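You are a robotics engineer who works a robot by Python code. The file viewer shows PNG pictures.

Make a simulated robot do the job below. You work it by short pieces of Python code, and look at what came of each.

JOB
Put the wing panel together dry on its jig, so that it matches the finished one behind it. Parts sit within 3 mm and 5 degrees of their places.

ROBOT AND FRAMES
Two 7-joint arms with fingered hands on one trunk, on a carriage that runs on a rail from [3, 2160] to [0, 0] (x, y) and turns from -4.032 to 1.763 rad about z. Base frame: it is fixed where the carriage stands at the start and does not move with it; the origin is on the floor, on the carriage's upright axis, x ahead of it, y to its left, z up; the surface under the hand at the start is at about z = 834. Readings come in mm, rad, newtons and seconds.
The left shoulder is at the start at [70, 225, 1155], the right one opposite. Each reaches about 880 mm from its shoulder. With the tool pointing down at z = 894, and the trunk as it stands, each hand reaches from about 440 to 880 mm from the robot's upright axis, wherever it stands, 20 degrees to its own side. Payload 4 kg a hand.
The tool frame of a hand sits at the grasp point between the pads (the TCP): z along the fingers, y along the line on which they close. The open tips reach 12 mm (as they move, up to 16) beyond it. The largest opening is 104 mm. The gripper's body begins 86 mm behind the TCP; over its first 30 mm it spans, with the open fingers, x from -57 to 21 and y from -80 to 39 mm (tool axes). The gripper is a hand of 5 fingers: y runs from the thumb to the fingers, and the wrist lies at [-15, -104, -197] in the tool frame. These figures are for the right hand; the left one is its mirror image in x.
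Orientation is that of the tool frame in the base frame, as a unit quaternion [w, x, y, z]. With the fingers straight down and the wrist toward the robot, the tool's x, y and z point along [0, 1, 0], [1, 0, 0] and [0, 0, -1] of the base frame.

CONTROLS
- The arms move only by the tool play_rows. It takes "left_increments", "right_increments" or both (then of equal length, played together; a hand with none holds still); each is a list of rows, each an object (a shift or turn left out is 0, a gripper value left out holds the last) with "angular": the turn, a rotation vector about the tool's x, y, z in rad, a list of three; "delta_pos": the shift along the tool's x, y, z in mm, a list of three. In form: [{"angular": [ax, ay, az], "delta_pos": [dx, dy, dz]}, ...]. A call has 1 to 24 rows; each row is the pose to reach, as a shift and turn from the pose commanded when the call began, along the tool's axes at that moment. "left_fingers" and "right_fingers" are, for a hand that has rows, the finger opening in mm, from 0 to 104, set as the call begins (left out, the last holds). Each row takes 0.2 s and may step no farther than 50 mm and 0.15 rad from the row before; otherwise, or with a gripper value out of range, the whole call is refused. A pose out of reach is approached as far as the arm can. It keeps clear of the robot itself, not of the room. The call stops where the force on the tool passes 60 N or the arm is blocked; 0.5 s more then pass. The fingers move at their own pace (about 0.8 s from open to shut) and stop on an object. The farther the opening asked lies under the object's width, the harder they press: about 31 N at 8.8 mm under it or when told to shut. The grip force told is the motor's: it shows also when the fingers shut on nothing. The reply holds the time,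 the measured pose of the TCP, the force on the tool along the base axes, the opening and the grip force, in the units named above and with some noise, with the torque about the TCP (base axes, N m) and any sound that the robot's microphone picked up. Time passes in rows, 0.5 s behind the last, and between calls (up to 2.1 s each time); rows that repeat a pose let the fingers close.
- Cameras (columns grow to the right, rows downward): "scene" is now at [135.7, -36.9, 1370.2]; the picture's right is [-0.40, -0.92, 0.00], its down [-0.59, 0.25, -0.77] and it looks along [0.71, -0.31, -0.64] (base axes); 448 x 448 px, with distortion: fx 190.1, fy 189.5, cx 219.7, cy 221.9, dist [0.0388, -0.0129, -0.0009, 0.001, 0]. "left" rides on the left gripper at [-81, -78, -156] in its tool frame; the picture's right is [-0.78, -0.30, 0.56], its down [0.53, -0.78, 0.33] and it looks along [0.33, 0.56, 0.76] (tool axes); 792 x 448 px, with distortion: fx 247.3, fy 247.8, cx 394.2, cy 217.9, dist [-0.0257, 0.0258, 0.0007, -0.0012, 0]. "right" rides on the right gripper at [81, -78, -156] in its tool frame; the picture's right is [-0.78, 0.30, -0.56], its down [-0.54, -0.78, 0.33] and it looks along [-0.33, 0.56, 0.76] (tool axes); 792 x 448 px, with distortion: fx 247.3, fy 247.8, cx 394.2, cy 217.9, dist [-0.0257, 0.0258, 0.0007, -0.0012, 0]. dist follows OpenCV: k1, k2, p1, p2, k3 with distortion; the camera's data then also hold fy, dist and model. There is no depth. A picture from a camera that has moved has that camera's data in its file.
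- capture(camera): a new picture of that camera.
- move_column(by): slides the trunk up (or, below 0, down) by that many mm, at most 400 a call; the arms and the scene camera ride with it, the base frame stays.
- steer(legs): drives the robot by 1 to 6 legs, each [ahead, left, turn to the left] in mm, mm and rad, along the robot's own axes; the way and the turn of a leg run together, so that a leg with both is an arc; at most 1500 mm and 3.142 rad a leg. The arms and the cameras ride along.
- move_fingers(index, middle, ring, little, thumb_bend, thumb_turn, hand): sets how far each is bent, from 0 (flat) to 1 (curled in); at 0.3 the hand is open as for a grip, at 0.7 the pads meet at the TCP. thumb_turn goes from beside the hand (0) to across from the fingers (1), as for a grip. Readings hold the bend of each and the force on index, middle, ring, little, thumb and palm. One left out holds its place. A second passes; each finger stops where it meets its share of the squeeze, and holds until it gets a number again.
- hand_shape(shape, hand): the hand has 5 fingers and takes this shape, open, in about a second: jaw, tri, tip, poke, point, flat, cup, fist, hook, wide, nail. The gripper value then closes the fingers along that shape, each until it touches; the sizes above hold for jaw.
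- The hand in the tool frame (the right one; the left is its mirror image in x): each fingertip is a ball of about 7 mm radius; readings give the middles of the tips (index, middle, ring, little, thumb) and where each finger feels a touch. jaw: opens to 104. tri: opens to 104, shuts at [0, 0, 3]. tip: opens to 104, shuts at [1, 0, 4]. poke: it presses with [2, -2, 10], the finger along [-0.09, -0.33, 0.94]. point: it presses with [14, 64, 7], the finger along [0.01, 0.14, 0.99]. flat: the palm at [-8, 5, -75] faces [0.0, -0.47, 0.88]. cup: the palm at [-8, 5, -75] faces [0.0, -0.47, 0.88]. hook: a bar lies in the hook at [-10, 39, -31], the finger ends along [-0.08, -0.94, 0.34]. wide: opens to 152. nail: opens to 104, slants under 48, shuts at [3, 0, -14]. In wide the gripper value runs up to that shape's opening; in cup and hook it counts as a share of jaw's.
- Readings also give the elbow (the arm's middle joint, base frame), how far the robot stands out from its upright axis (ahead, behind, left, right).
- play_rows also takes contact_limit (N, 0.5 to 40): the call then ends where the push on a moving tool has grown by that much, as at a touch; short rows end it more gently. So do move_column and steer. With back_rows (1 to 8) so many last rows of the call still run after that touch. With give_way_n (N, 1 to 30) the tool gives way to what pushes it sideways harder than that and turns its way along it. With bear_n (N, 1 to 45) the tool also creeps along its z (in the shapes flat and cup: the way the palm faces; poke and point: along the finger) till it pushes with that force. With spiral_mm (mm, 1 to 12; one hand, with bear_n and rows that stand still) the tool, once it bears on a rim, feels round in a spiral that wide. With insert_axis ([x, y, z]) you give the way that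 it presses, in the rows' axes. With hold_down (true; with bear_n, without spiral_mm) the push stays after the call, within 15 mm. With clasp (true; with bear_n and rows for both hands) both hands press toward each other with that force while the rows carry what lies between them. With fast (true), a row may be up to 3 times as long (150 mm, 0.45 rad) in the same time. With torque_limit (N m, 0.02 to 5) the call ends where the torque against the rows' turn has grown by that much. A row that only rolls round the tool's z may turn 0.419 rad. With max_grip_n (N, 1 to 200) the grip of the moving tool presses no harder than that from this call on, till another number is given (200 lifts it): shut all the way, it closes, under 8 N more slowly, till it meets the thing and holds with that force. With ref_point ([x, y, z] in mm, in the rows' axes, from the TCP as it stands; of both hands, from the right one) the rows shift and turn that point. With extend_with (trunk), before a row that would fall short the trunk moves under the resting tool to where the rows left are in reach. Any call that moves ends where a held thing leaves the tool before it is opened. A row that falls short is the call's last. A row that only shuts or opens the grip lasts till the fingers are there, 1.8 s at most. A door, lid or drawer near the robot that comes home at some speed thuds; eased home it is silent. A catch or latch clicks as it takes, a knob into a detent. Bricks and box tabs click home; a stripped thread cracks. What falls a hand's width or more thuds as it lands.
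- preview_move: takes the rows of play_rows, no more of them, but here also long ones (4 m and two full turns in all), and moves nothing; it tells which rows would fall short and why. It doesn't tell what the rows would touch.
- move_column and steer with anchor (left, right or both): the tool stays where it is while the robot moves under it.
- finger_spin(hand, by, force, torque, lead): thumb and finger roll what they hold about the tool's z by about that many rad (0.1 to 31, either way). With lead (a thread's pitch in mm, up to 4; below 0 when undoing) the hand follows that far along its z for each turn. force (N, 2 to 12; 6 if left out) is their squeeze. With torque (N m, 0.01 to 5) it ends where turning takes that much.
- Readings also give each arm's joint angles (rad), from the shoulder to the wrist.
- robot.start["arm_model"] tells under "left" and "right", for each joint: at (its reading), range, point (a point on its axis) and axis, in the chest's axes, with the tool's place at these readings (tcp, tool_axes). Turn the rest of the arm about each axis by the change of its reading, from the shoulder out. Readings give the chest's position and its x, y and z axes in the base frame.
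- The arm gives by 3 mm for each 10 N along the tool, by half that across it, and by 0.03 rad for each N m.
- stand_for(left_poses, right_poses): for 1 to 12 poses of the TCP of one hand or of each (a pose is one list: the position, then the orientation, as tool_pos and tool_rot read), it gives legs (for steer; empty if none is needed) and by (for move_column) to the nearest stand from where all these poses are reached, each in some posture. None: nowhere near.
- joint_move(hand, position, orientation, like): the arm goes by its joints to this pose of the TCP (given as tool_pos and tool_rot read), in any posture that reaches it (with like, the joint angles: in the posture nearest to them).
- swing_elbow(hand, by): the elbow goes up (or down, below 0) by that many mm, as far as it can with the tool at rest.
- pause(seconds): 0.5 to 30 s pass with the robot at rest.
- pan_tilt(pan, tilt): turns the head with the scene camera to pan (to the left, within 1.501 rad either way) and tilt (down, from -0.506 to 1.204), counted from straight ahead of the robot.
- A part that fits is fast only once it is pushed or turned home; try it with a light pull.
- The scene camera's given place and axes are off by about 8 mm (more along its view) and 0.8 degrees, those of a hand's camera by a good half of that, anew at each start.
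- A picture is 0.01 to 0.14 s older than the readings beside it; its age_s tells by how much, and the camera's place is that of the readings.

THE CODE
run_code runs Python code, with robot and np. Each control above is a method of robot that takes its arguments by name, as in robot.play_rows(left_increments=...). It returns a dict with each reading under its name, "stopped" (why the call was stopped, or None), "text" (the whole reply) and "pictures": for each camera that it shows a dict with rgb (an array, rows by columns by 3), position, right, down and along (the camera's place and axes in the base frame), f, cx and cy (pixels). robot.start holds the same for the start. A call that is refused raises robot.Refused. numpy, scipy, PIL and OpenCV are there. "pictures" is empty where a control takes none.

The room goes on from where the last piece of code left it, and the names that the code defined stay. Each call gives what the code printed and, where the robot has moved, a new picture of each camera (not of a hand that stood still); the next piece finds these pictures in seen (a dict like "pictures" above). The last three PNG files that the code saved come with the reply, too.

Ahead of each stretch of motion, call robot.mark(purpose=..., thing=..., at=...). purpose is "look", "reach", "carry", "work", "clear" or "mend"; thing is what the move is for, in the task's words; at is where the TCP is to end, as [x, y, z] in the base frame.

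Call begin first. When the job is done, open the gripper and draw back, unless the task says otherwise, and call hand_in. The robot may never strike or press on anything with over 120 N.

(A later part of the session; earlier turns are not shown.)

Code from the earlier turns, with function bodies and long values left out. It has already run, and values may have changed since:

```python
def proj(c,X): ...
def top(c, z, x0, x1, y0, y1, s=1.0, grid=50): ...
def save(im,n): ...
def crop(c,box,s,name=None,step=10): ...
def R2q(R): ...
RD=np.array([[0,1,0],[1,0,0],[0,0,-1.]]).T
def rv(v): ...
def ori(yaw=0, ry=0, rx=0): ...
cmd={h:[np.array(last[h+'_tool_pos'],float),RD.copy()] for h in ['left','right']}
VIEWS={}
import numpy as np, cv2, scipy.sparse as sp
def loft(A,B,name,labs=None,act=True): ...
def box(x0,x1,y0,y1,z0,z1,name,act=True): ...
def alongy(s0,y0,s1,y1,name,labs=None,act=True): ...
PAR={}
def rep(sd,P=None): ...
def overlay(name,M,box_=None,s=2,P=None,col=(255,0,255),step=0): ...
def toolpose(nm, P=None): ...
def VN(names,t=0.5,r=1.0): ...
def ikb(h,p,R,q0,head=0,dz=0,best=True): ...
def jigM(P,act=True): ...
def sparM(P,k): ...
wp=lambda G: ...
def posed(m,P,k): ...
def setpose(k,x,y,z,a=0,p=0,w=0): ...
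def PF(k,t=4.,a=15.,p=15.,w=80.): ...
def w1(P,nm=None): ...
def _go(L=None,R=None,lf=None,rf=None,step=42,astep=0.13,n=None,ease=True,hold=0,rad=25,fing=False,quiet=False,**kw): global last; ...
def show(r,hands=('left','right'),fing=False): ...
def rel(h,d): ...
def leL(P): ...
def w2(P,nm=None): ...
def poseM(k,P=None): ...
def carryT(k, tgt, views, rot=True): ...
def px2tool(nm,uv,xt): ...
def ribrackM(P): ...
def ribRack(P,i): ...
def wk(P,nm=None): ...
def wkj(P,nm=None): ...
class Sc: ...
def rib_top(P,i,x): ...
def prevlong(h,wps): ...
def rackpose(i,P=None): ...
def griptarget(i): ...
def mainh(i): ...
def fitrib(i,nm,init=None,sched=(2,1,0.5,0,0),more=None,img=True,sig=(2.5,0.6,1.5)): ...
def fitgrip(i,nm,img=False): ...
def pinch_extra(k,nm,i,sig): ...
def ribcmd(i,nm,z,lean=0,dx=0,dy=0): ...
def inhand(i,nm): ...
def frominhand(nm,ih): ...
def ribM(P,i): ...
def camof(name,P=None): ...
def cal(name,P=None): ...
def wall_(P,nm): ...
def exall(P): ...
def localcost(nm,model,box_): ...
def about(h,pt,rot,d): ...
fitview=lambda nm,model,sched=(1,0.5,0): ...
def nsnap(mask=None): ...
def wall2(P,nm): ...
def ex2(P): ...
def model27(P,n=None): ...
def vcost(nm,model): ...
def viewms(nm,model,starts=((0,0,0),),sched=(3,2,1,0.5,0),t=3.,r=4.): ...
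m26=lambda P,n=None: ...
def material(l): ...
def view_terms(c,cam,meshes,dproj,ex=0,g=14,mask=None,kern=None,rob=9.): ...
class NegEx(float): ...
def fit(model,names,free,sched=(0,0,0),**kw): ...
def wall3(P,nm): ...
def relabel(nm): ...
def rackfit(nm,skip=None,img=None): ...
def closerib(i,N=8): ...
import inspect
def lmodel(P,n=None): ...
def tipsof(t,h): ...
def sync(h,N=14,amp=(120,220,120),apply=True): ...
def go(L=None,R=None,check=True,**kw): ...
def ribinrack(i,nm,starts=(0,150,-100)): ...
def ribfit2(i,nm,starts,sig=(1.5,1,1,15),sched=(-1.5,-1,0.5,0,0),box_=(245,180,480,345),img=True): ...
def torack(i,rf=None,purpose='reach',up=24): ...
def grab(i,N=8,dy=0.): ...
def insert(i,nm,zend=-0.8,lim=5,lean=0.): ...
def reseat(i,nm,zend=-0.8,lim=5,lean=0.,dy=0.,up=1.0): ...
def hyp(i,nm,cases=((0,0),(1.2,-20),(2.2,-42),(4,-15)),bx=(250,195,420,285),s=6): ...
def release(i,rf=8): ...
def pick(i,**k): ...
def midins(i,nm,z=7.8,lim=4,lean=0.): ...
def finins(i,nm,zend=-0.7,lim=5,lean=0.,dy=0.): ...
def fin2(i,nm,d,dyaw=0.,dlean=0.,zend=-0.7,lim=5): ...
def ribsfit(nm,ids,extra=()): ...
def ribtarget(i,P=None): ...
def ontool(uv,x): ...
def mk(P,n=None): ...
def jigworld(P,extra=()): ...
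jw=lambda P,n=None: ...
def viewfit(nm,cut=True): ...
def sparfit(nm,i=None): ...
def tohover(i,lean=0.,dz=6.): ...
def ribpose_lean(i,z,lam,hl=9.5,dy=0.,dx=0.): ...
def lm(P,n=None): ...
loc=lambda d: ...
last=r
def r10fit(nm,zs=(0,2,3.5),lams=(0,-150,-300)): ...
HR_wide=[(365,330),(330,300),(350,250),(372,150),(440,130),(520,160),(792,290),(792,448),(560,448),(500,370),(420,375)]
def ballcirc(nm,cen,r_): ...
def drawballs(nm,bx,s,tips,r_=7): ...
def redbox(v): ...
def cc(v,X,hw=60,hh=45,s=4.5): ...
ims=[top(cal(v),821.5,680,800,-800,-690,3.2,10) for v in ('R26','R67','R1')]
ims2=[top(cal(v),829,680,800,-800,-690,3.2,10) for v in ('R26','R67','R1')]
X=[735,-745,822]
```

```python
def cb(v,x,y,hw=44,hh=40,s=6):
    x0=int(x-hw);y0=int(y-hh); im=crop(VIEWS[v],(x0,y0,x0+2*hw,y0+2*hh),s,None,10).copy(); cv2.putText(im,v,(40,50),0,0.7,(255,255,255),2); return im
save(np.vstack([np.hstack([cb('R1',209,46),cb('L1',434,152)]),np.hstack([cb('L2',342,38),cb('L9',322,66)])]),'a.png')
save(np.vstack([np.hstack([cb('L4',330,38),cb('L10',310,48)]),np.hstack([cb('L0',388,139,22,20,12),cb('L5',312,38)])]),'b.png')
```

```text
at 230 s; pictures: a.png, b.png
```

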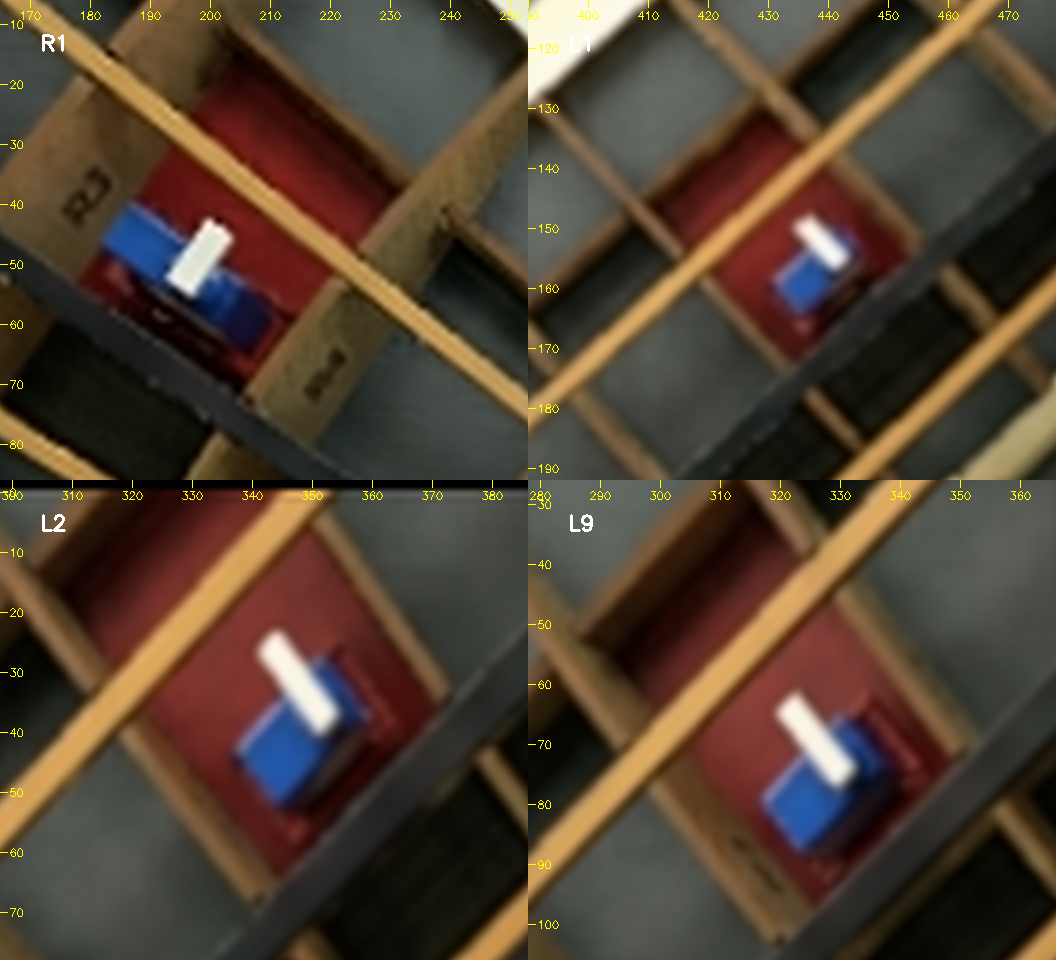

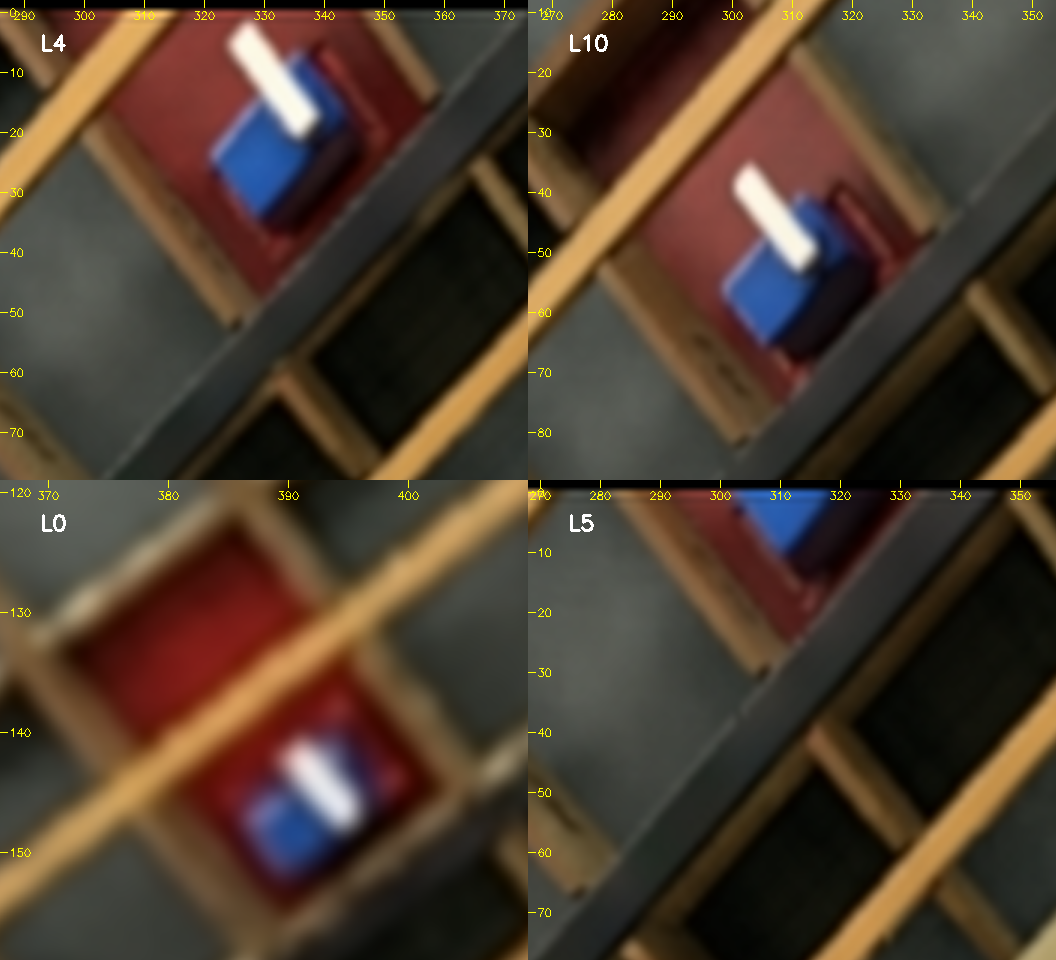

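```python
X=[642,-403,835]; vs=['R41','R69','R75','R81','R83','R87','R1','R3','R14']
ims=[cc(v,X,*( (58,50,3) if v in('R41','R14') else (29,25,6))) for v in vs]
save(np.vstack([np.hstack(ims[i:i+3]) for i in (0,3,6)]),'a.png')
ims=[top(cal(v),z,610,680,-440,-370,5,10) for z in (819.3,842,848) for v in ('R41','R81','R14')]
save(np.vstack([np.hstack(ims[i:i+3]) for i in (0,3,6)]),'b.png')
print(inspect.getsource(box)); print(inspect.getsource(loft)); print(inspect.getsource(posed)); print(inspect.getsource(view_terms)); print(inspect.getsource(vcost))
```

```text
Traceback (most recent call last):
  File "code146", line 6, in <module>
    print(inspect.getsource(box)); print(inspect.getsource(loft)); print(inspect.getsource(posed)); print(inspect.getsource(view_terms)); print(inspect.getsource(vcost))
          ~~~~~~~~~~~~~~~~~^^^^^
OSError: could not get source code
at 230 s; pictures: a.png, b.png
```

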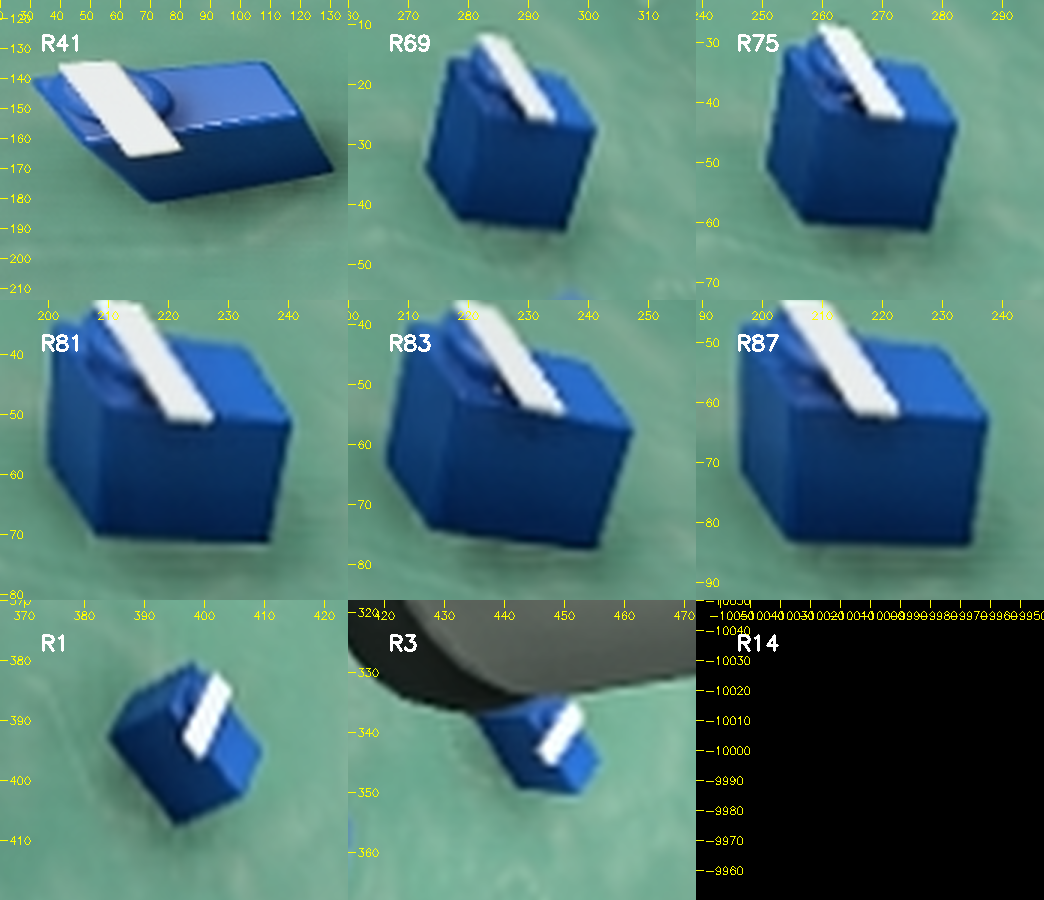

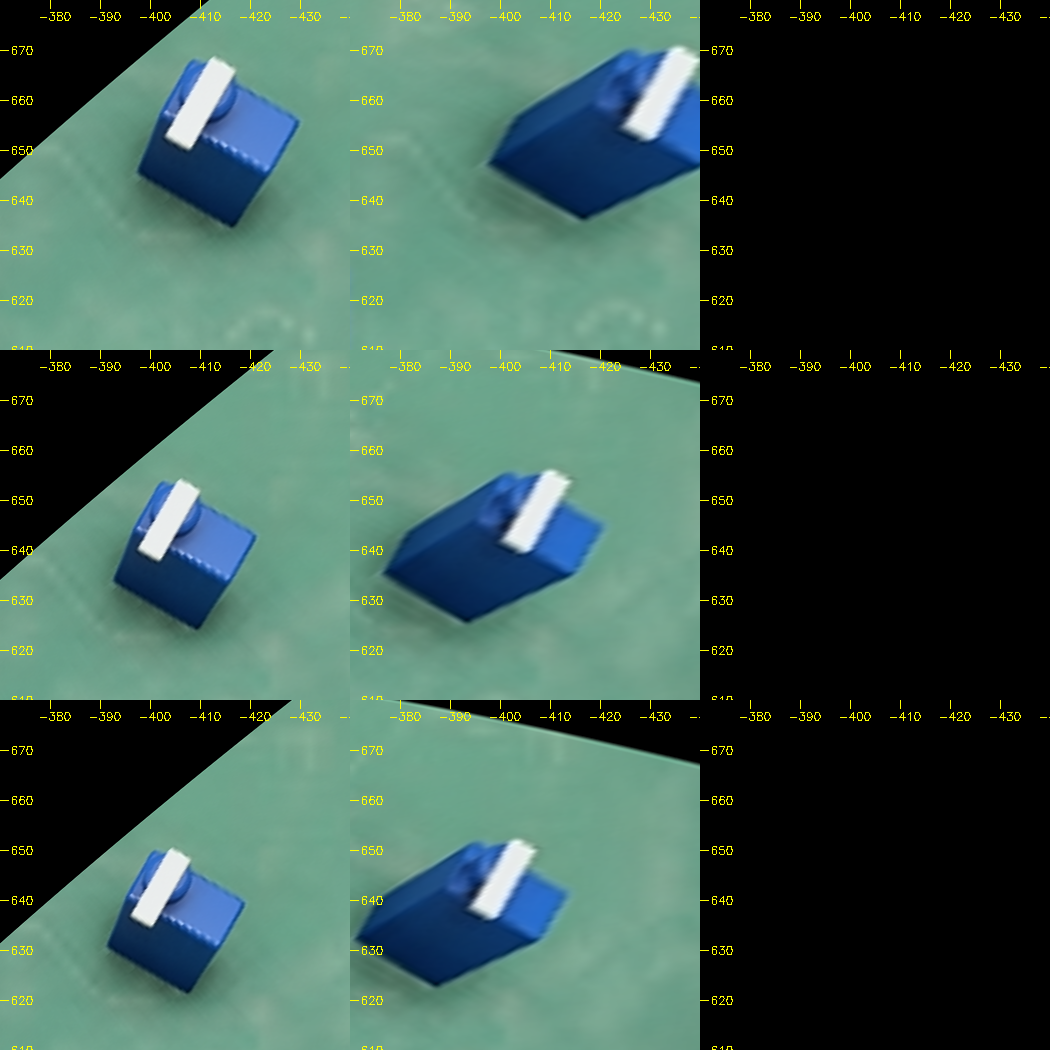

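```python
def posedL(ML,P,k):
    out=[]
    for m in ML: out+=posed(m,P,k)
    return out
def servoL(P):
    a=P['vt']/2;b=P['vl']/2;h=P['vh']; th=np.linspace(0,2*np.pi,13)[:-1]
    cyl=lambda z:[(P['vr']*np.cos(t),P['vy']+P['vr']*np.sin(t),z) for t in th]
    return [box(-a,a,-b,b,0,h,'sv'),loft(cyl(h),cyl(P['vh2']),'hub',['c']*12),box(P['vx0'],P['vx1'],P['vy']-P['vw']/2,P['vy']+P['vw']/2,P['vh2'],P['vh3'],'horn')]
def trayL(P):
    w=P['tw']/2;t=P['tt']; L=P['tl']; sl=P['tsl']*1e-3
    q=lambda z:[(0,-w,z),(L-sl*w,-w,z),(L+sl*w,w,z),(0,w,z)]
    x0=P['tpx']-P['tpa']/2;x1=P['tpx']+P['tpa']/2;y=P['tpb']/2;e=P['tpw'];h=P['tph'];c=P['tpc'];cz=P['tpcz']; yc=P['tpy']
    M=[loft(q(0),q(t),'tp',['e1','e2','e3','e4'])]
    for sg,x in ((-1,x0),(1,x1)):
        sec=[(x,t),(x,h-cz),(x+sg*c,h),(x+sg*e,h),(x+sg*e,t)]; M.append(alongy(sec,yc-y-e,sec,yc+y+e,'tw%d'%sg))
    for sg in (-1,1):
        sec=[(y,t),(y,h-cz),(y+c,h),(y+e,h),(y+e,t)]; M.append(loft([(x0,yc+sg*a,b) for a,b in sec],[(x1,yc+sg*a,b) for a,b in sec],'tv%d'%sg))
    return M
PAR.update(dict(vt=11.5,vl=22.5,vh=23,vr=5,vy=-5,vh2=26,vh3=27.5,vx0=-5,vx1=11,vw=4.5)); setpose('V',646,-410,819.2,2618,0,0)
PAR.update(dict(tw=45,tt=2,tl=67,tsl=0,tpx=19,tpa=12.5,tpb=24,tpw=3,tph=10,tpc=1,tpcz=1.5,tpy=0)); setpose('T',688.5,-734,819.2,-135,0,0)
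def sub(v,X,r_,tag):
    c=dict(VIEWS[v]); u=proj(cal(v),np.array(X,float)); m=np.zeros(c['rgb'].shape[:2],np.uint8); cv2.circle(m,(int(u[0]),int(u[1])),int(r_),1,-1); 
    c['mask']=m.astype(VIEWS[v]['mask'].dtype) if VIEWS[v].get('mask') is not None else m.astype(bool); n=v+tag; VIEWS[n]=c
    for k in VN([v]): PAR[k.replace(v+'.',n+'.')]=PAR.get(k,0.)
    return n
print(VIEWS['R81']['mask'].dtype,VIEWS['R81']['mask'].max())
sv=[sub(v,[646,-410,833],r_,'v') for v,r_ in (('R41',70),('R69',26),('R75',28),('R81',34),('R83',34),('R87',36),('R1',20))]
sm=lambda P,n=None: posedL(servoL(P),P,'V')
sd=fit(sm,sv,{'V_x':4,'V_y':4,'V_a':100,'vh':3,'vh2':3,'vh3':3},sched=(-3,-2,-1,1,0.5,0),neff=30,verbose=False,g=20)
F={'V_x':2,'V_y':2,'V_a':50,'vt':1,'vl':1,'vh':2,'vr':1,'vy':1,'vh2':1,'vh3':1,'vx0':1,'vx1':1,'vw':1}; F.update(VN(sv,0.4,0.3))
sd=fit(sm,sv,F,sched=(1,0.5,0,0),neff=30,verbose=False,g=20,mean={k:PAR[k] for k in F}); rep({k:v for k,v in sd.items() if '.' not in k})
def oc(v,M,X,hw,hh,s):
    u=proj(cal(v),np.array(X,float)); x0=int(u[0]-hw);y0=int(u[1]-hh); return overlay(v,M,(x0,y0,x0+2*hw,y0+2*hh),s)
ims=[oc(v,sm(PAR),[646,-410,833],*((58,50,3) if v=='R41v' else (29,25,6))) for v in sv[:6]]
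save(np.vstack([np.hstack(ims[:3]),np.hstack(ims[3:])]),'a.png')
```

```text
uint8 1
V_x 646.43(0.18), V_y -409.25(0.22), V_a 2620.90(1.77), vt 11.16(0.06), vl 22.14(0.05), vh 21.19(0.06), vr 4.93(0.04), vy -5.33(0.03), vh2 25.32(0.09), vh3 26.52(0.07), vx0 -4.44(0.09), vx1 11.53(0.06), vw 5.01(0.03)
at 230 s; pictures: a.png
```

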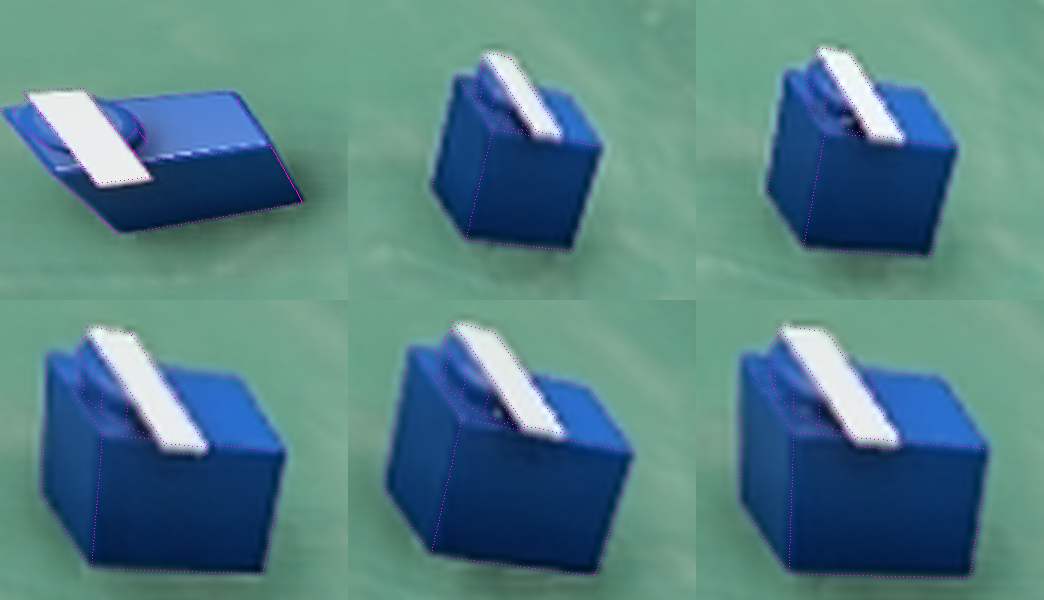

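```python
tv=[sub(v,[715,-740,823],r_,'t') for v,r_ in (('R26',95),('R29',95),('R55',85),('R67',140),('R14',60),('R49',150),('R1',32))]
for v in ('R26t','R29t','R14t'): print(v,np.round([PAR.get(k,0) for k in VN([v])],1))
c=VIEWS['R1t']; pm=np.ones_like(c['mask']); cv2.fillPoly(pm,[np.array([(531,360),(560,420),(600,420),(600,360)])],0); c['mask']=c['mask']*pm
tm=lambda P,n=None: posedL(trayL(P),P,'T')
sd=fit(tm,tv,{'T_x':4,'T_y':4,'T_a':50,'tph':3,'tpx':2},sched=(2,1,1,0.5,0),neff=30,verbose=False,g=20)
F={'T_x':2,'T_y':2,'T_a':30,'tw':1,'tt':1,'tl':3,'tsl':50,'tpx':2,'tpa':1,'tpb':1,'tpw':1,'tph':2,'tpc':.5,'tpcz':.7,'tpy':1}; F.update(VN(tv,0.7,0.8)); F.update(VN(['R1t'],2,2.))
sd=fit(tm,tv,F,sched=(1,0.5,0.5,0,0,0),neff=30,verbose=False,g=20,mean={k:PAR[k] for k in F}); rep({k:v for k,v in sd.items() if '.' not in k})
save(np.vstack([overlay('R26t',tm(PAR),(20,0,200,70),5.5),overlay('R67t',tm(PAR),(0,0,180,70),5.5)]),'a.png'); save(overlay('R1t',tm(PAR),(495,370,555,432),12),'b.png')
```

```text
R26t [ 0.1  1.6 -0.4  0.7 -0.6 -0.2]
R29t [-0.6  0.3  0.1 -1.3 -1.8 -2. ]
R14t [-0.3  0.6 -1.  -0.3  1.   2.4]
T_x 689.44(0.36), T_y -734.46(0.36), T_a -147.30(0.73), tw 45.21(0.08), tt 2.38(0.03), tl 66.98(0.48), tsl 37.88(23.35), tpx 17.82(0.04), tpa 12.91(0.05), tpb 23.89(0.07), tpw 2.99(0.03), tph 11.33(0.04), tpc 1.21(0.05), tpcz 0.97(0.04), tpy -0.09(0.03)
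at 230 s; pictures: a.png, b.png
```

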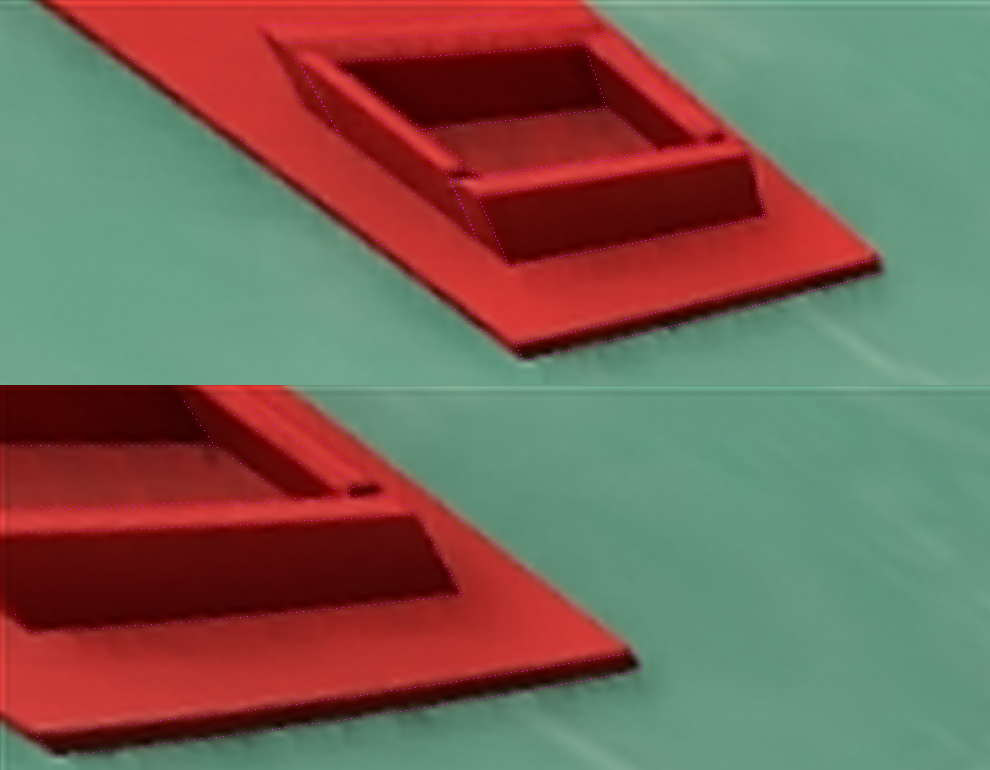

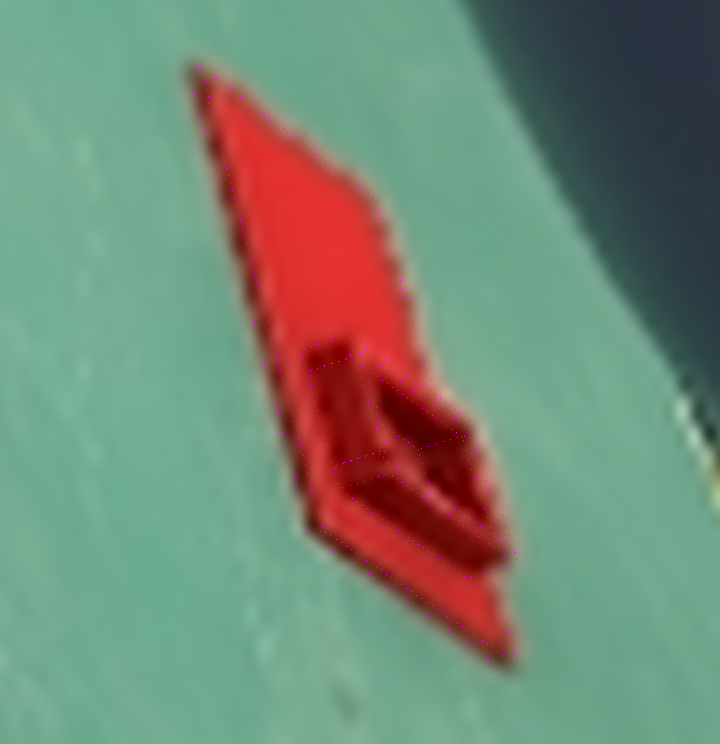

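```python
q0=np.array(last['right_joint angles'])
poses={'traypick':((707,-737,825),ori(-8.4)),'trayplace':((461,29,852),ori(0,14)),'trayplace180':((461,29,852),rv([0,np.radians(14),0])@ori(-180)),
 'svpickA':((646,-409,841),ori(-30)),'svplaceA':((461,29,864),ori(-180)),'svpickB':((646,-409,841),ori(-210)),'svplaceB':((461,29,864),ori(0)),
 'svpickC':((646,-409,841),ori(60)),'svplaceC':((461,29,864),ori(-90))}
rng=np.random.default_rng(0)
for head,dz in ((25,130),(25,50),(25,-30),(0,50),(0,-30)):
    print('head',head,'dz',dz)
    for k,(p,R) in poses.items():
        sols=[ikb('right',p,R,q,head,dz) for q in (q0,[1.4,0.1,-2,1.3,-1.5,1.8,0.1],[1.4,1.8,-2.1,1.5,-2.2,1.,-1.],[0.8,1.2,-1.,1.2,-2,1.,-2.5],[1.4,.5,-2,1.3,-1.,1.5,2.])]
        b=min(sols,key=lambda s:s[1]-0.5*s[2]); print('  ',k,b[0].round(2),round(b[1],1),round(b[2],2),b[3],b[4].round())
```

```text
head 25 dz 130
   traypick [ 0.63  1.15 -2.26  0.12 -2.38 -0.5  -1.24] 78.9 0.09 4 [ 359. -417. 1154.]
   trayplace [ 1.12  0.79 -1.77  2.04  0.64 -1.39  1.9 ] 0.0 0.47 4 [ 460. -285. 1171.]
   trayplace180 [ 1.26  0.54 -1.9   1.2  -0.86  1.51  0.9 ] 0.0 0.5 6 [ 484. -198. 1186.]
   svpickA [ 0.28  1.48 -0.97  1.54  0.59 -0.72  1.66] 0.0 0.97 4 [ 322. -470. 1243.]
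   svplaceA [ 1.27  0.65 -1.8   1.49 -1.15  1.36  1.14] 0.0 0.65 6 [ 482. -234. 1197.]
   svpickB [ 1.07  0.86 -1.96  0.12 -0.75  1.73  0.12] 20.6 0.09 4 [ 447. -309. 1164.]
   svplaceB [ 1.12  0.74 -1.87  2.14  0.36 -1.57  2.07] 0.0 0.37 4 [ 462. -271. 1164.]
   svpickC [ 0.46  1.36 -1.06  0.91 -0.55  0.89  1.47] 0.0 0.88 4 [ 341. -451. 1209.]
   svplaceC [ 1.47  0.35 -2.13  1.65 -1.59  1.62  0.21] 0.0 0.39 6 [ 493. -128. 1240.]
head 25 dz 50
   traypick [ 0.81  1.25 -2.29  0.12 -2.64 -0.63 -1.1 ] 57.9 0.09 4 [ 365. -428. 1111.]
   trayplace [ 1.41  0.82 -1.86  2.18  0.85 -1.44  1.94] 0.0 0.33 4 [ 477. -286. 1159.]
   trayplace180 [ 1.43  0.62 -1.93  1.38 -0.78  1.54  1.01] 0.0 0.47 6 [ 493. -219. 1158.]
   svpickA [ 0.54  1.65 -1.12  1.7   0.76 -0.79  1.56] 0.0 0.82 4 [ 305. -481. 1216.]
   svplaceA [ 1.46  0.71 -1.85  1.62 -1.03  1.41  1.22] 0.0 0.6 6 [ 489. -248. 1170.]
   svpickB [ 1.23  0.9  -1.97  0.13 -0.84  1.9   0.14] 4.4 0.1 4 [ 457. -315. 1121.]
   svplaceB [ 1.46  0.74 -2.    2.29  0.6  -1.6   2.16] 0.0 0.22 4 [ 486. -259. 1168.]
   svpickC [ 0.44  1.53 -0.96  1.11 -0.61  0.91  1.62] 0.0 1.03 2 [ 323. -472. 1182.]
   svplaceC [ 1.69  0.36 -2.17  1.79 -1.42  1.64  0.22] 0.0 0.37 6 [ 496. -133. 1232.]
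head 25 dz -30
   traypick [ 1.06  1.34 -2.03  0.12 -0.08  0.76  2.18] 44.6 0.09 4 [ 369. -436. 1069.]
   trayplace [ 1.71  0.83 -1.93  2.26 -2.05  1.45 -1.2 ] 0.0 0.25 4 [ 479. -287. 1152.]
   trayplace180 [ 1.62  0.66 -1.97  1.49 -0.67  1.58  1.09] 0.0 0.42 6 [ 494. -233. 1130.]
   svpickA [ 0.84  1.75 -1.22  1.79  0.92 -0.93  1.36] 0.0 0.72 4 [ 277. -492. 1158.]
   svplaceA [ 1.67  0.73 -1.89  1.7  -0.89  1.47  1.26] 0.0 0.54 6 [ 489. -256. 1144.]
   svpickB [ 1.55  1.06 -2.15  0.45 -0.84  1.93  0.3 ] 0.1 0.07 6 [ 445. -358. 1110.]
   svplaceB [ 1.78  0.73 -2.05  2.39  0.88 -1.58  2.17] 0.0 0.12 4 [ 485. -259. 1171.]
   svpickC [ 0.57  1.66 -0.97  1.21 -0.68  1.    1.76] 0.0 0.91 2 [ 304. -481. 1142.]
   svplaceC [ 1.92  0.37 -2.19  1.87 -1.24  1.66  0.17] 0.0 0.35 6 [ 483. -140. 1224.]
head 0 dz 50
   traypick [ 1.22  0.77 -1.97  0.12 -0.46  0.52  2.29] 75.6 0.09 4 [ 310. -447. 1110.]
   trayplace [ 1.47  0.25 -1.88  1.83 -2.17  1.32 -1.41] 0.0 0.66 2 [ 402. -292. 1165.]
   trayplace180 [ 1.41 -0.13 -2.03  0.72 -0.7   1.8   0.78] 0.0 0.21 6 [ 399. -163. 1142.]
   svpickA [ 1.11  0.96 -1.38  1.42  0.72 -1.04  1.23] 0.0 0.96 6 [ 261. -492. 1115.]
   svplaceA [ 1.48  0.03 -1.91  1.11 -0.94  1.56  0.99] 0.0 0.43 2 [ 409. -214. 1168.]
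   svpickB [ 1.36  0.37 -1.85  0.12 -1.08  1.78  0.26] 45.8 0.09 4 [ 385. -330. 1130.]
   svplaceB [ 1.44  0.25 -1.9   1.97  0.67 -1.47  1.9 ] 0.0 0.54 6 [ 401. -289. 1155.]
   svpickC [ 1.22  0.83 -1.44  0.75 -0.98  1.1   1.77] 0.0 0.71 4 [ 301. -461. 1122.]
   svplaceC [ 1.62 -0.18 -2.08  1.36 -1.46  1.72 -0.08] 0.0 0.22 2 [ 402. -147. 1210.]
head 0 dz -30
   traypick [ 1.37  0.8  -1.91  0.12 -0.67  0.65  2.38] 61.5 0.09 4 [ 315. -455. 1067.]
   trayplace [ 1.68  0.26 -1.86  1.9  -1.97  1.34 -1.42] 0.0 0.61 4 [ 402. -295. 1155.]
   trayplace180 [ 1.6  -0.08 -2.06  0.89 -0.55  1.8   0.86] 0.0 0.2 6 [ 408. -181. 1124.]
   svpickA [ 1.51  1.02 -1.74  1.52 -2.22  1.07 -1.88] 0.0 0.64 5 [ 265. -503. 1109.]
   svplaceA [ 1.67  0.04 -1.94  1.2  -0.77  1.59  1.02] 0.0 0.41 6 [ 410. -221. 1151.]
   svpickB [ 1.48  0.37 -1.97  0.12 -0.99  1.92  0.27] 37.0 0.08 6 [ 391. -332. 1088.]
   svplaceB [ 1.72  0.23 -1.91  2.05  0.92 -1.43  1.95] 0.0 0.47 4 [ 403. -285. 1167.]
   svpickC [ 1.38  0.91 -1.51  0.89 -0.99  1.16  1.9 ] 0.0 0.85 6 [ 291. -481. 1084.]
   svplaceC [ 1.84 -0.18 -2.08  1.44 -1.26  1.72 -0.11] 0.0 0.23 2 [ 392. -148. 1205.]
at 230 s; pictures: none, as the robot has not moved
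```

```python
def trayR(roll,pitch): return rv([0,0,PAR['T_a']*1e-3])@rv([-np.radians(roll),0,0])@rv([0,-np.radians(pitch),0])@RD
seeds=([0.9,1.4,-1.6,0.8,-2.3,0.6,-1.2],[1.4,1.8,-2.1,1.5,-2.2,1.,-1.],[0.5,1.5,-1.,0.9,0.5,-0.5,1.6])
for dz in (0,-60):
  for roll,pitch in ((0,15),(0,20),(15,5),(20,0),(25,0),(20,5),(25,5),(20,8),(15,10),(30,0)):
    sols=[ikb('right',(707,-737,826),trayR(roll,pitch),q,25.4,dz) for q in seeds]; b=min(sols,key=lambda s:s[1]-0.5*s[2]); print(dz,roll,pitch,b[0].round(2),round(b[1],1),round(b[2],2),b[3],b[4].round())
for roll,pitch in ((20,5),(25,5),(0,20)):
    print(roll,pitch,robot.stand_for(right_poses=[[707,-737,826]+R2q(trayR(roll,pitch))])['text'][:200])
```

```text
0 0 15 [ 0.73  1.31 -2.13  0.12 -2.37 -0.67 -1.35] 30.9 0.09 4 [ 354. -439. 1070.]
0 0 20 [ 0.64  1.3  -2.05  0.12 -2.22 -0.67 -1.48] 26.9 0.09 4 [ 349. -441. 1063.]
0 15 5 [ 0.98  1.27 -2.45  0.12 -2.74 -0.57 -1.15] 19.3 0.09 4 [ 375. -426. 1079.]
0 20 0 [ 0.85  1.26 -1.07  0.12  1.95 -0.59 -0.87] 18.6 0.09 4 [ 384. -419. 1082.]
0 25 0 [ 0.84  1.23 -0.87  0.12  1.65 -0.56 -0.82] 11.9 0.09 4 [ 388. -414. 1080.]
0 20 5 [ 1.    1.25 -2.49  0.12 -2.79 -0.52 -1.14] 12.2 0.08 5 [ 379. -422. 1078.]
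0 25 5 [ 0.76  1.24 -0.75  0.13  1.77 -0.52 -0.96] 5.4 0.09 4 [ 382. -419. 1076.]
0 20 8 [ 0.96  1.26 -2.41  0.12 -2.71 -0.51 -1.25] 8.9 0.09 4 [ 375. -424. 1075.]
0 15 10 [ 0.9   1.28 -2.31  0.12 -2.62 -0.55 -1.3 ] 13.9 0.09 4 [ 369. -429. 1074.]
0 30 0 [ 0.85  1.22 -0.88  0.13  1.53 -0.52 -0.75] 5.7 0.09 4 [ 392. -410. 1077.]
-60 0 15 [ 0.99  1.38 -2.26  0.12 -2.58 -0.75 -1.23] 21.5 0.09 4 [ 356. -445. 1040.]
-60 0 20 [ 0.86  1.38 -2.13  0.12 -2.46 -0.74 -1.35] 16.6 0.09 4 [ 352. -448. 1033.]
-60 15 5 [-1.15  1.75 -0.    0.46  0.05  0.48  2.08] 18.7 0.0 1 [ 362. -447. 1102.]
-60 20 0 [ 1.01  1.29 -0.63  0.12  1.35 -0.73 -0.83] 10.8 0.09 4 [ 387. -423. 1053.]
-60 25 0 [ 1.03  1.27 -0.67  0.13  1.28 -0.7  -0.8 ] 3.7 0.09 4 [ 391. -419. 1051.]
-60 20 5 [-1.15  1.77 -0.    0.49 -0.04  0.42  2.11] 12.5 0.0 1 [ 365. -444. 1104.]
-60 25 5 [ 0.57  1.24  0.28  0.35  0.81 -0.75 -0.81] 0.0 0.32 4 [ 364. -434. 1017.]
-60 20 8 [ 1.    1.37 -1.37  0.2  -0.85  0.61  2.15] 0.3 0.16 4 [ 370. -437. 1051.]
-60 15 10 [ 0.89  1.34 -0.99  0.13 -0.98  0.67  2.07] 4.9 0.09 4 [ 372. -435. 1045.]
-60 30 0 [ 0.68  1.26 -0.04  0.34  0.78 -0.74 -0.65] 0.0 0.31 4 [ 373. -429. 1025.]
20 5 legs: None
by: None
25 5 legs: None
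by: None
0 20 legs: None
by: None
at 230 s; pictures: scene
```

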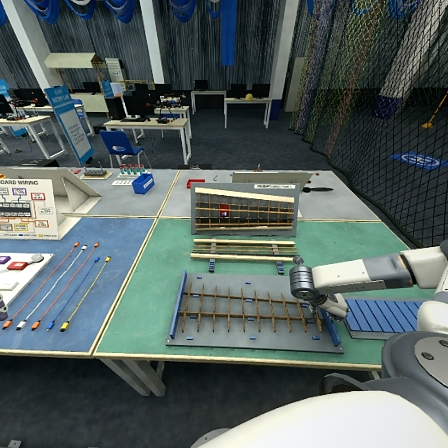

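```python
def hR(yaw,pitch,roll=0.): return rv([0,0,np.radians(yaw)])@rv([-np.radians(roll),0,0])@rv([0,-np.radians(pitch),0])@RD
pT,RT=poseM('T'); pc=pT+RT@[PAR['tpx'],0,0]; print(pc)
for yaw,pitch,roll in ((-40,25,0),(-30,25,5),(-40,20,0),(-35,25,8)):
  for DZ in (160,200):
    Rd=hR(yaw,pitch,roll); Pd=np.r_[pc[:2],836]-Rd@[0,-12,3]
    s=ikb('right',Pd,Rd,[1.2,1.4,-1.9,0.7,-2.2,0.5,-1.4],25.4,130-DZ); print(yaw,pitch,roll,DZ,Pd.round(),s[0].round(2),round(s[1],1),s[4].round())
    p=cmd['right'][0]
    prevlong('right',[(p+[0,3,40],cmd['right'][1]),(Pd+[0,0,DZ+40],Rd),(Pd+[0,0,DZ-3],Rd),(Pd+[-50,52,DZ],Rd),(Pd+[-55,57,DZ],hR(-20,4))])
```

```text
[ 707.065 -737.076  819.2  ]
-40 25 0 160 [ 714. -743.  844.] [ 0.53  1.53 -1.2   0.65 -2.07  0.14 -2.04] 0.0 [ 326. -469. 1100.]
right hand would fall short: row 5 (row 5: joint 7 at its end (1 is at the shoulder); short by 3.0 mm and 0.157 rad; another posture of the arm reaches the last pose; with extend_with the robot looks for a place from which the rows are in reach)
-40 25 0 200 [ 714. -743.  844.] [ 0.04  1.63 -0.73  0.74 -1.97  0.18 -2.09] 0.0 [ 319. -474. 1092.]
every row is in reach
-30 25 5 160 [ 716. -741.  844.] [ 1.49  1.5  -2.39  0.59 -2.68 -0.09 -1.36] 0.2 [ 338. -463. 1107.]
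right hand would fall short: row 3, 4, 5 (row 3: joint 1 at its end (1 is at the shoulder); short by 9.0 mm and 0.0 rad; another posture of the arm reaches the last pose; with extend_with the robot looks for a place from which the rows are in reach)
-30 25 5 200 [ 716. -741.  844.] [ 1.94  1.63 -2.39  0.7  -1.45  0.18 -3.  ] 1.8 [ 305. -481. 1069.]
every row is in reach
-40 20 0 160 [ 715. -744.  843.] [ 0.39  1.46 -0.84  0.53 -1.57  0.29 -2.76] 0.1 [ 333. -463. 1083.]
every row is in reach
-40 20 0 200 [ 715. -744.  843.] [ 0.59  1.56 -1.06  0.62 -1.58  0.33 -2.68] 0.0 [ 324. -471. 1072.]
every row is in reach
-35 25 8 160 [ 716. -742.  844.] [ 0.66  1.53 -1.33  0.66 -2.11  0.14 -2.16] 0.0 [ 327. -468. 1101.]
right hand would fall short: row 5 (row 5: joint 7 at its end (1 is at the shoulder); short by 3.0 mm and 0.157 rad; another posture of the arm reaches the last pose; with extend_with the robot looks for a place from which the rows are in reach)
-35 25 8 200 [ 716. -742.  844.] [-0.14  1.64 -0.58  0.75 -1.99  0.16 -2.2 ] 0.0 [ 322. -472. 1095.]
every row is in reach
at 230 s; pictures: scene
```

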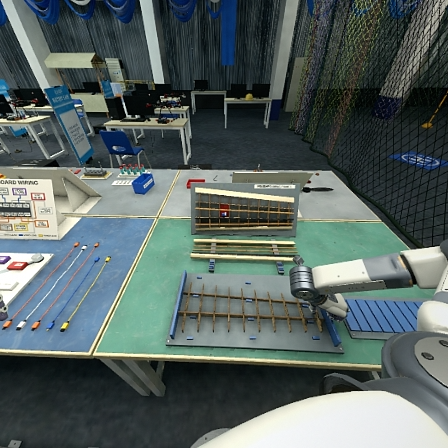

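```python
for yaw,pitch,DZ in ((-40,20,160),(-40,20,180),(-45,18,180),(-42,17,180)):
    Rd=hR(yaw,pitch); Pd=np.r_[pc[:2],836]-Rd@[0,-12,3]; z=np.array([0,0,DZ]); p=cmd['right'][0]; print(yaw,pitch,DZ)
    for y2 in (-10,-35):
        prevlong('right',[(p+[0,3,40],cmd['right'][1]),(Pd+z+[0,0,35],Rd),(Pd+z+[0,0,-3],Rd),(Pd+z+[-55,57,0],Rd),(np.array([652,-680,860])+z,hR(y2,4)),(np.array([652,-680,834])+z,hR(y2,4)),(np.array([640,-660,900])+z,hR(y2,4)),
          (np.array([465,29,900])+z,hR(0,-10)),(np.array([465,29,860])+z,hR(0,-10)),(np.array([465,29,900])+z,hR(0,-10)),(np.array([646,-409,890])+z,hR(-30,0)),(np.array([646,-409,841])+z,hR(-30,0)),(np.array([646,-409,900])+z,hR(-30,0)),(np.array([560,-200,900])+z,hR(-105,0)),(np.array([461,29,900])+z,hR(-180,0)),(np.array([461,29,862])+z,hR(-180,0))])
```

```text
-40 20 160
every row is in reach
every row is in reach
-40 20 180
every row is in reach
every row is in reach
-45 18 180
every row is in reach
every row is in reach
-42 17 180
every row is in reach
every row is in reach
at 230 s; pictures: scene
```

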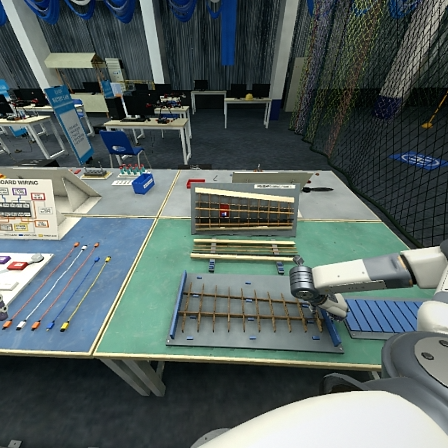

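```python
p=cmd['right'][0]; robot.mark(purpose='clear',thing='rib R10',at=(p+[0,3,36]).tolist())
r=go(R=[(p+[0,3,1],None),(p+[0,3,36],None)],step=14,rad=2,quiet=True)
nm=nsnap(HR_wide); viewfit(nm,cut=False); sparfit(nm); r10fit(nm,zs=(0,),lams=(-60,0,60)); ribsfit(nm,[9])
save(overlay(nm,jigworld(PAR),(240,220,440,420),5),'a.png')
```

```text
sync right 14 dp [ 0.13  0.01 -0.02] drot [ 0.  -0.4  0.3] rms [0.59 0.39 0.41]
R90 cam-tcp [ 463.  -317.5  895.9] -cmd [ 0.8 -0.9  0.3] rot [ 0.5  1.7 -0.1] -read [ 1.9 -1.3 -0.5]
R90 corr [-0.7  0.4 -1.5 -0.7  0.  -0.6] cost 8.6 tcp [ 462.2 -317.2  894.5] off [ 0.  -0.6 -1.1]
S1_x 441.05(0.22), S1_y -69.75(0.17), S1_w 0.81(14.63), S2_x 507.32(0.18), S2_y -70.81(0.12), S2_w -9.26(13.13)
Traceback (most recent call last):
  File "code74", line 20, in fit
    def fit(model,names,free,sched=(0,0,0),**kw): return _fit(model,names,free,sched=[NegEx(e) if e<0 else e for e in sched],**kw)
                                                         ~~~~^^^^^^^^^^^^^^^^^^^^^^^^^^^^^^^^^^^^^^^^^^^^^^^^^^^^^^^^^^^^^^^^^^^^^
  File "code21", line 13, in fit
    M=model(P,nm); V=allV(M); dV={}
  File "code137", line 8, in lm
    return M+posed(ribM(P,10),P,k)
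             ~~~~~^^^^^^^^^^^^^^^^
  File "code31", line 5, in posed
    R=rv([0,0,P[k+'_a']*1e-3])@rv([P[k+'_p']*1e-3,0,0])@rv([0,P[k+'_w']*1e-3,0])
              ~^^^^^^^^
KeyError: 'svplaceC_a'
at 231 s; pictures: scene, right
```

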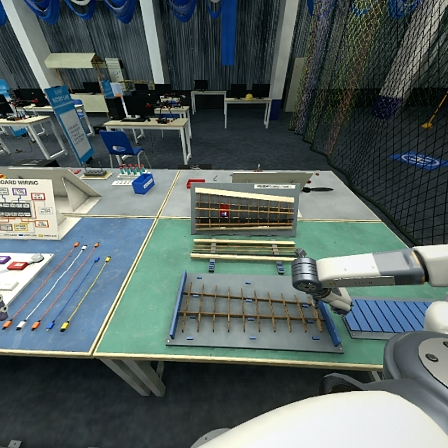

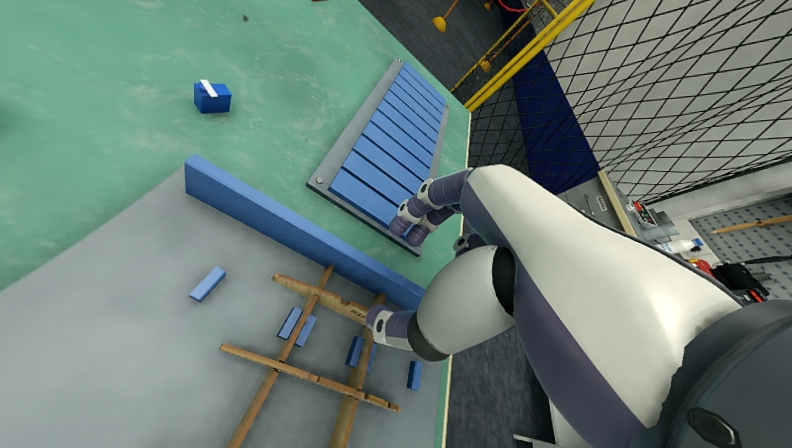

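```python
def lm(P,n=None):
    M=jigM(P,False)+posed(sparM(P,1),P,'S1')+posed(sparM(P,2),P,'S2')
    for m in M: m.act=False
    return M+posed(ribM(P,10),P,'B10')
r10fit(nm,zs=(0,),lams=(-60,0,60)); ribsfit(nm,[9,10])
save(np.vstack([overlay(nm,jigworld(PAR),(260,255,380,330),8),crop(VIEWS[nm],(260,255,380,330),8)]),'a.png')
```

```text
[ 441.1 -293.5  832.7  -18.9  100.4    0. ] 88 slot y err 0.3 0.4
[ 441.1 -293.4  832.7  -19.   115.9    0. ] 82 slot y err 0.2 0.4
[ 441.2 -293.3  832.7  -20.   123.6    0. ] 85 slot y err 0.3 0.4
B9 [ 441.1 -245.2  832.7   -7.9   -0.3    0. ] nominal y -245.7 8.52
B10 [ 440.9 -293.6  832.7  -19.2  115.5    0. ] nominal y -295.7 8.54
at 231 s; pictures: a.png
```

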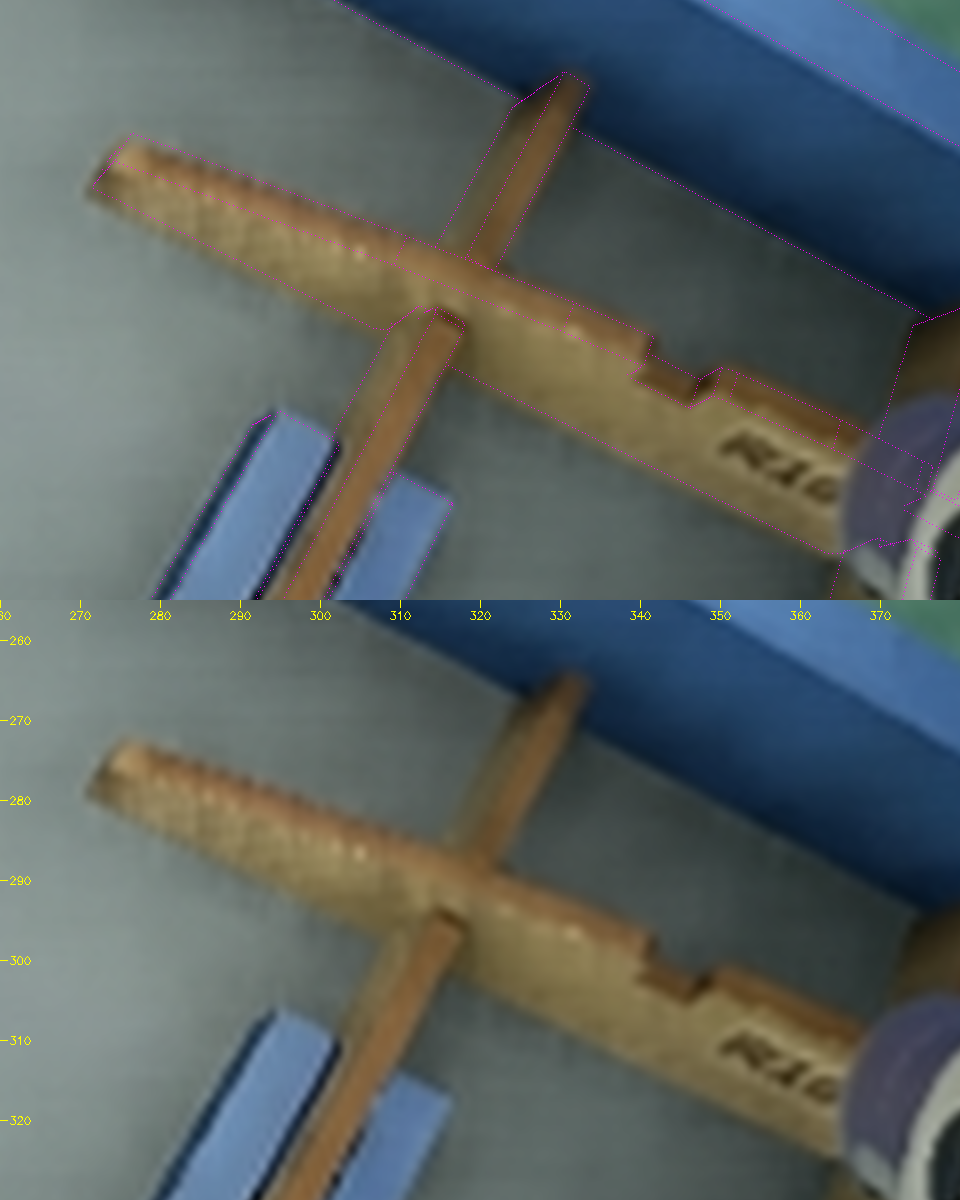

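```python
Rn=cmd['right'][1]; fb=np.array([-9.5,42.3,4.3])
tgt=np.array([454.5,-306.3,832.7+21.5])-Rn@fb-np.array([0.2,-0.5,-0.8]); print(tgt)
robot.mark(purpose='mend',thing='rib R10',at=tgt.tolist())
r=go(R=[(np.r_[tgt[0],tgt[1]-8,893.],Rn),(np.r_[tgt[:2],876.],Rn)],rf=70,step=25,rad=8,fing=True)
HR_wide=[(352,345),(345,320),(375,300),(400,300),(420,270),(385,235),(380,195),(440,140),(520,160),(792,290),(792,448),(560,448),(500,380),(420,385)]
nm=nsnap(HR_wide); viewfit(nm,cut=False); r10fit(nm,zs=(0,),lams=(110,)); ft=last['right_fingertips']; tp,tR=toolpose(nm); print([(tp+tR@np.array(ft[j])).round(1) for j in (0,1,4)])
save(overlay(nm,jigworld(PAR),(260,150,480,400),4),'a.png'); save(drawballs(nm,(350,180,450,360),6,[ft[0],ft[1],ft[4]]),'b.png')
```

```text
[ 463.945 -263.315  855.091]
t 232.2 stopped: None
  right [ 463.7 -263.1  875.6] err [-0.2  0.2 -0.4] F [0.0, 0.8, 0.2] T [0.0, -0.02, -0.02] gap 67.6 grip 0.0
    ff [0.1, 0.0, 0.1, 0.0, 0.0, 0.1] tips [[9.3, 41.7, 3.6], [-9.2, 42.0, 4.0], [-0.4, -43.3, 3.0]]
sync right 14 dp [-0.3  -0.4  -0.31] drot [-0.3  1.2 -1.9] rms [0.36 0.31 0.39]
R91 cam-tcp [ 463.8 -265.   875.4] -cmd [ 0.2 -1.3 -0.2] rot [-1.  -1.5  1. ] -read [ 0.1 -1.9 -0.2]
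R91 corr [ 0.9  1.4 -0.1 -0.8  1.1  0.1] cost 8.6 tcp [ 464.6 -263.8  875.5] off [ 1.  -0.1 -0.2]
[ 440.9 -293.4  832.7  -19.8  142.2    0. ] 124 slot y err 0.1 0.1
[array([ 473.7, -305.7,  876.2]), array([ 455.2, -305.9,  875.8]), array([ 464.4, -221. ,  868.1])]
at 232 s; pictures: scene, right, a.png, b.png
```

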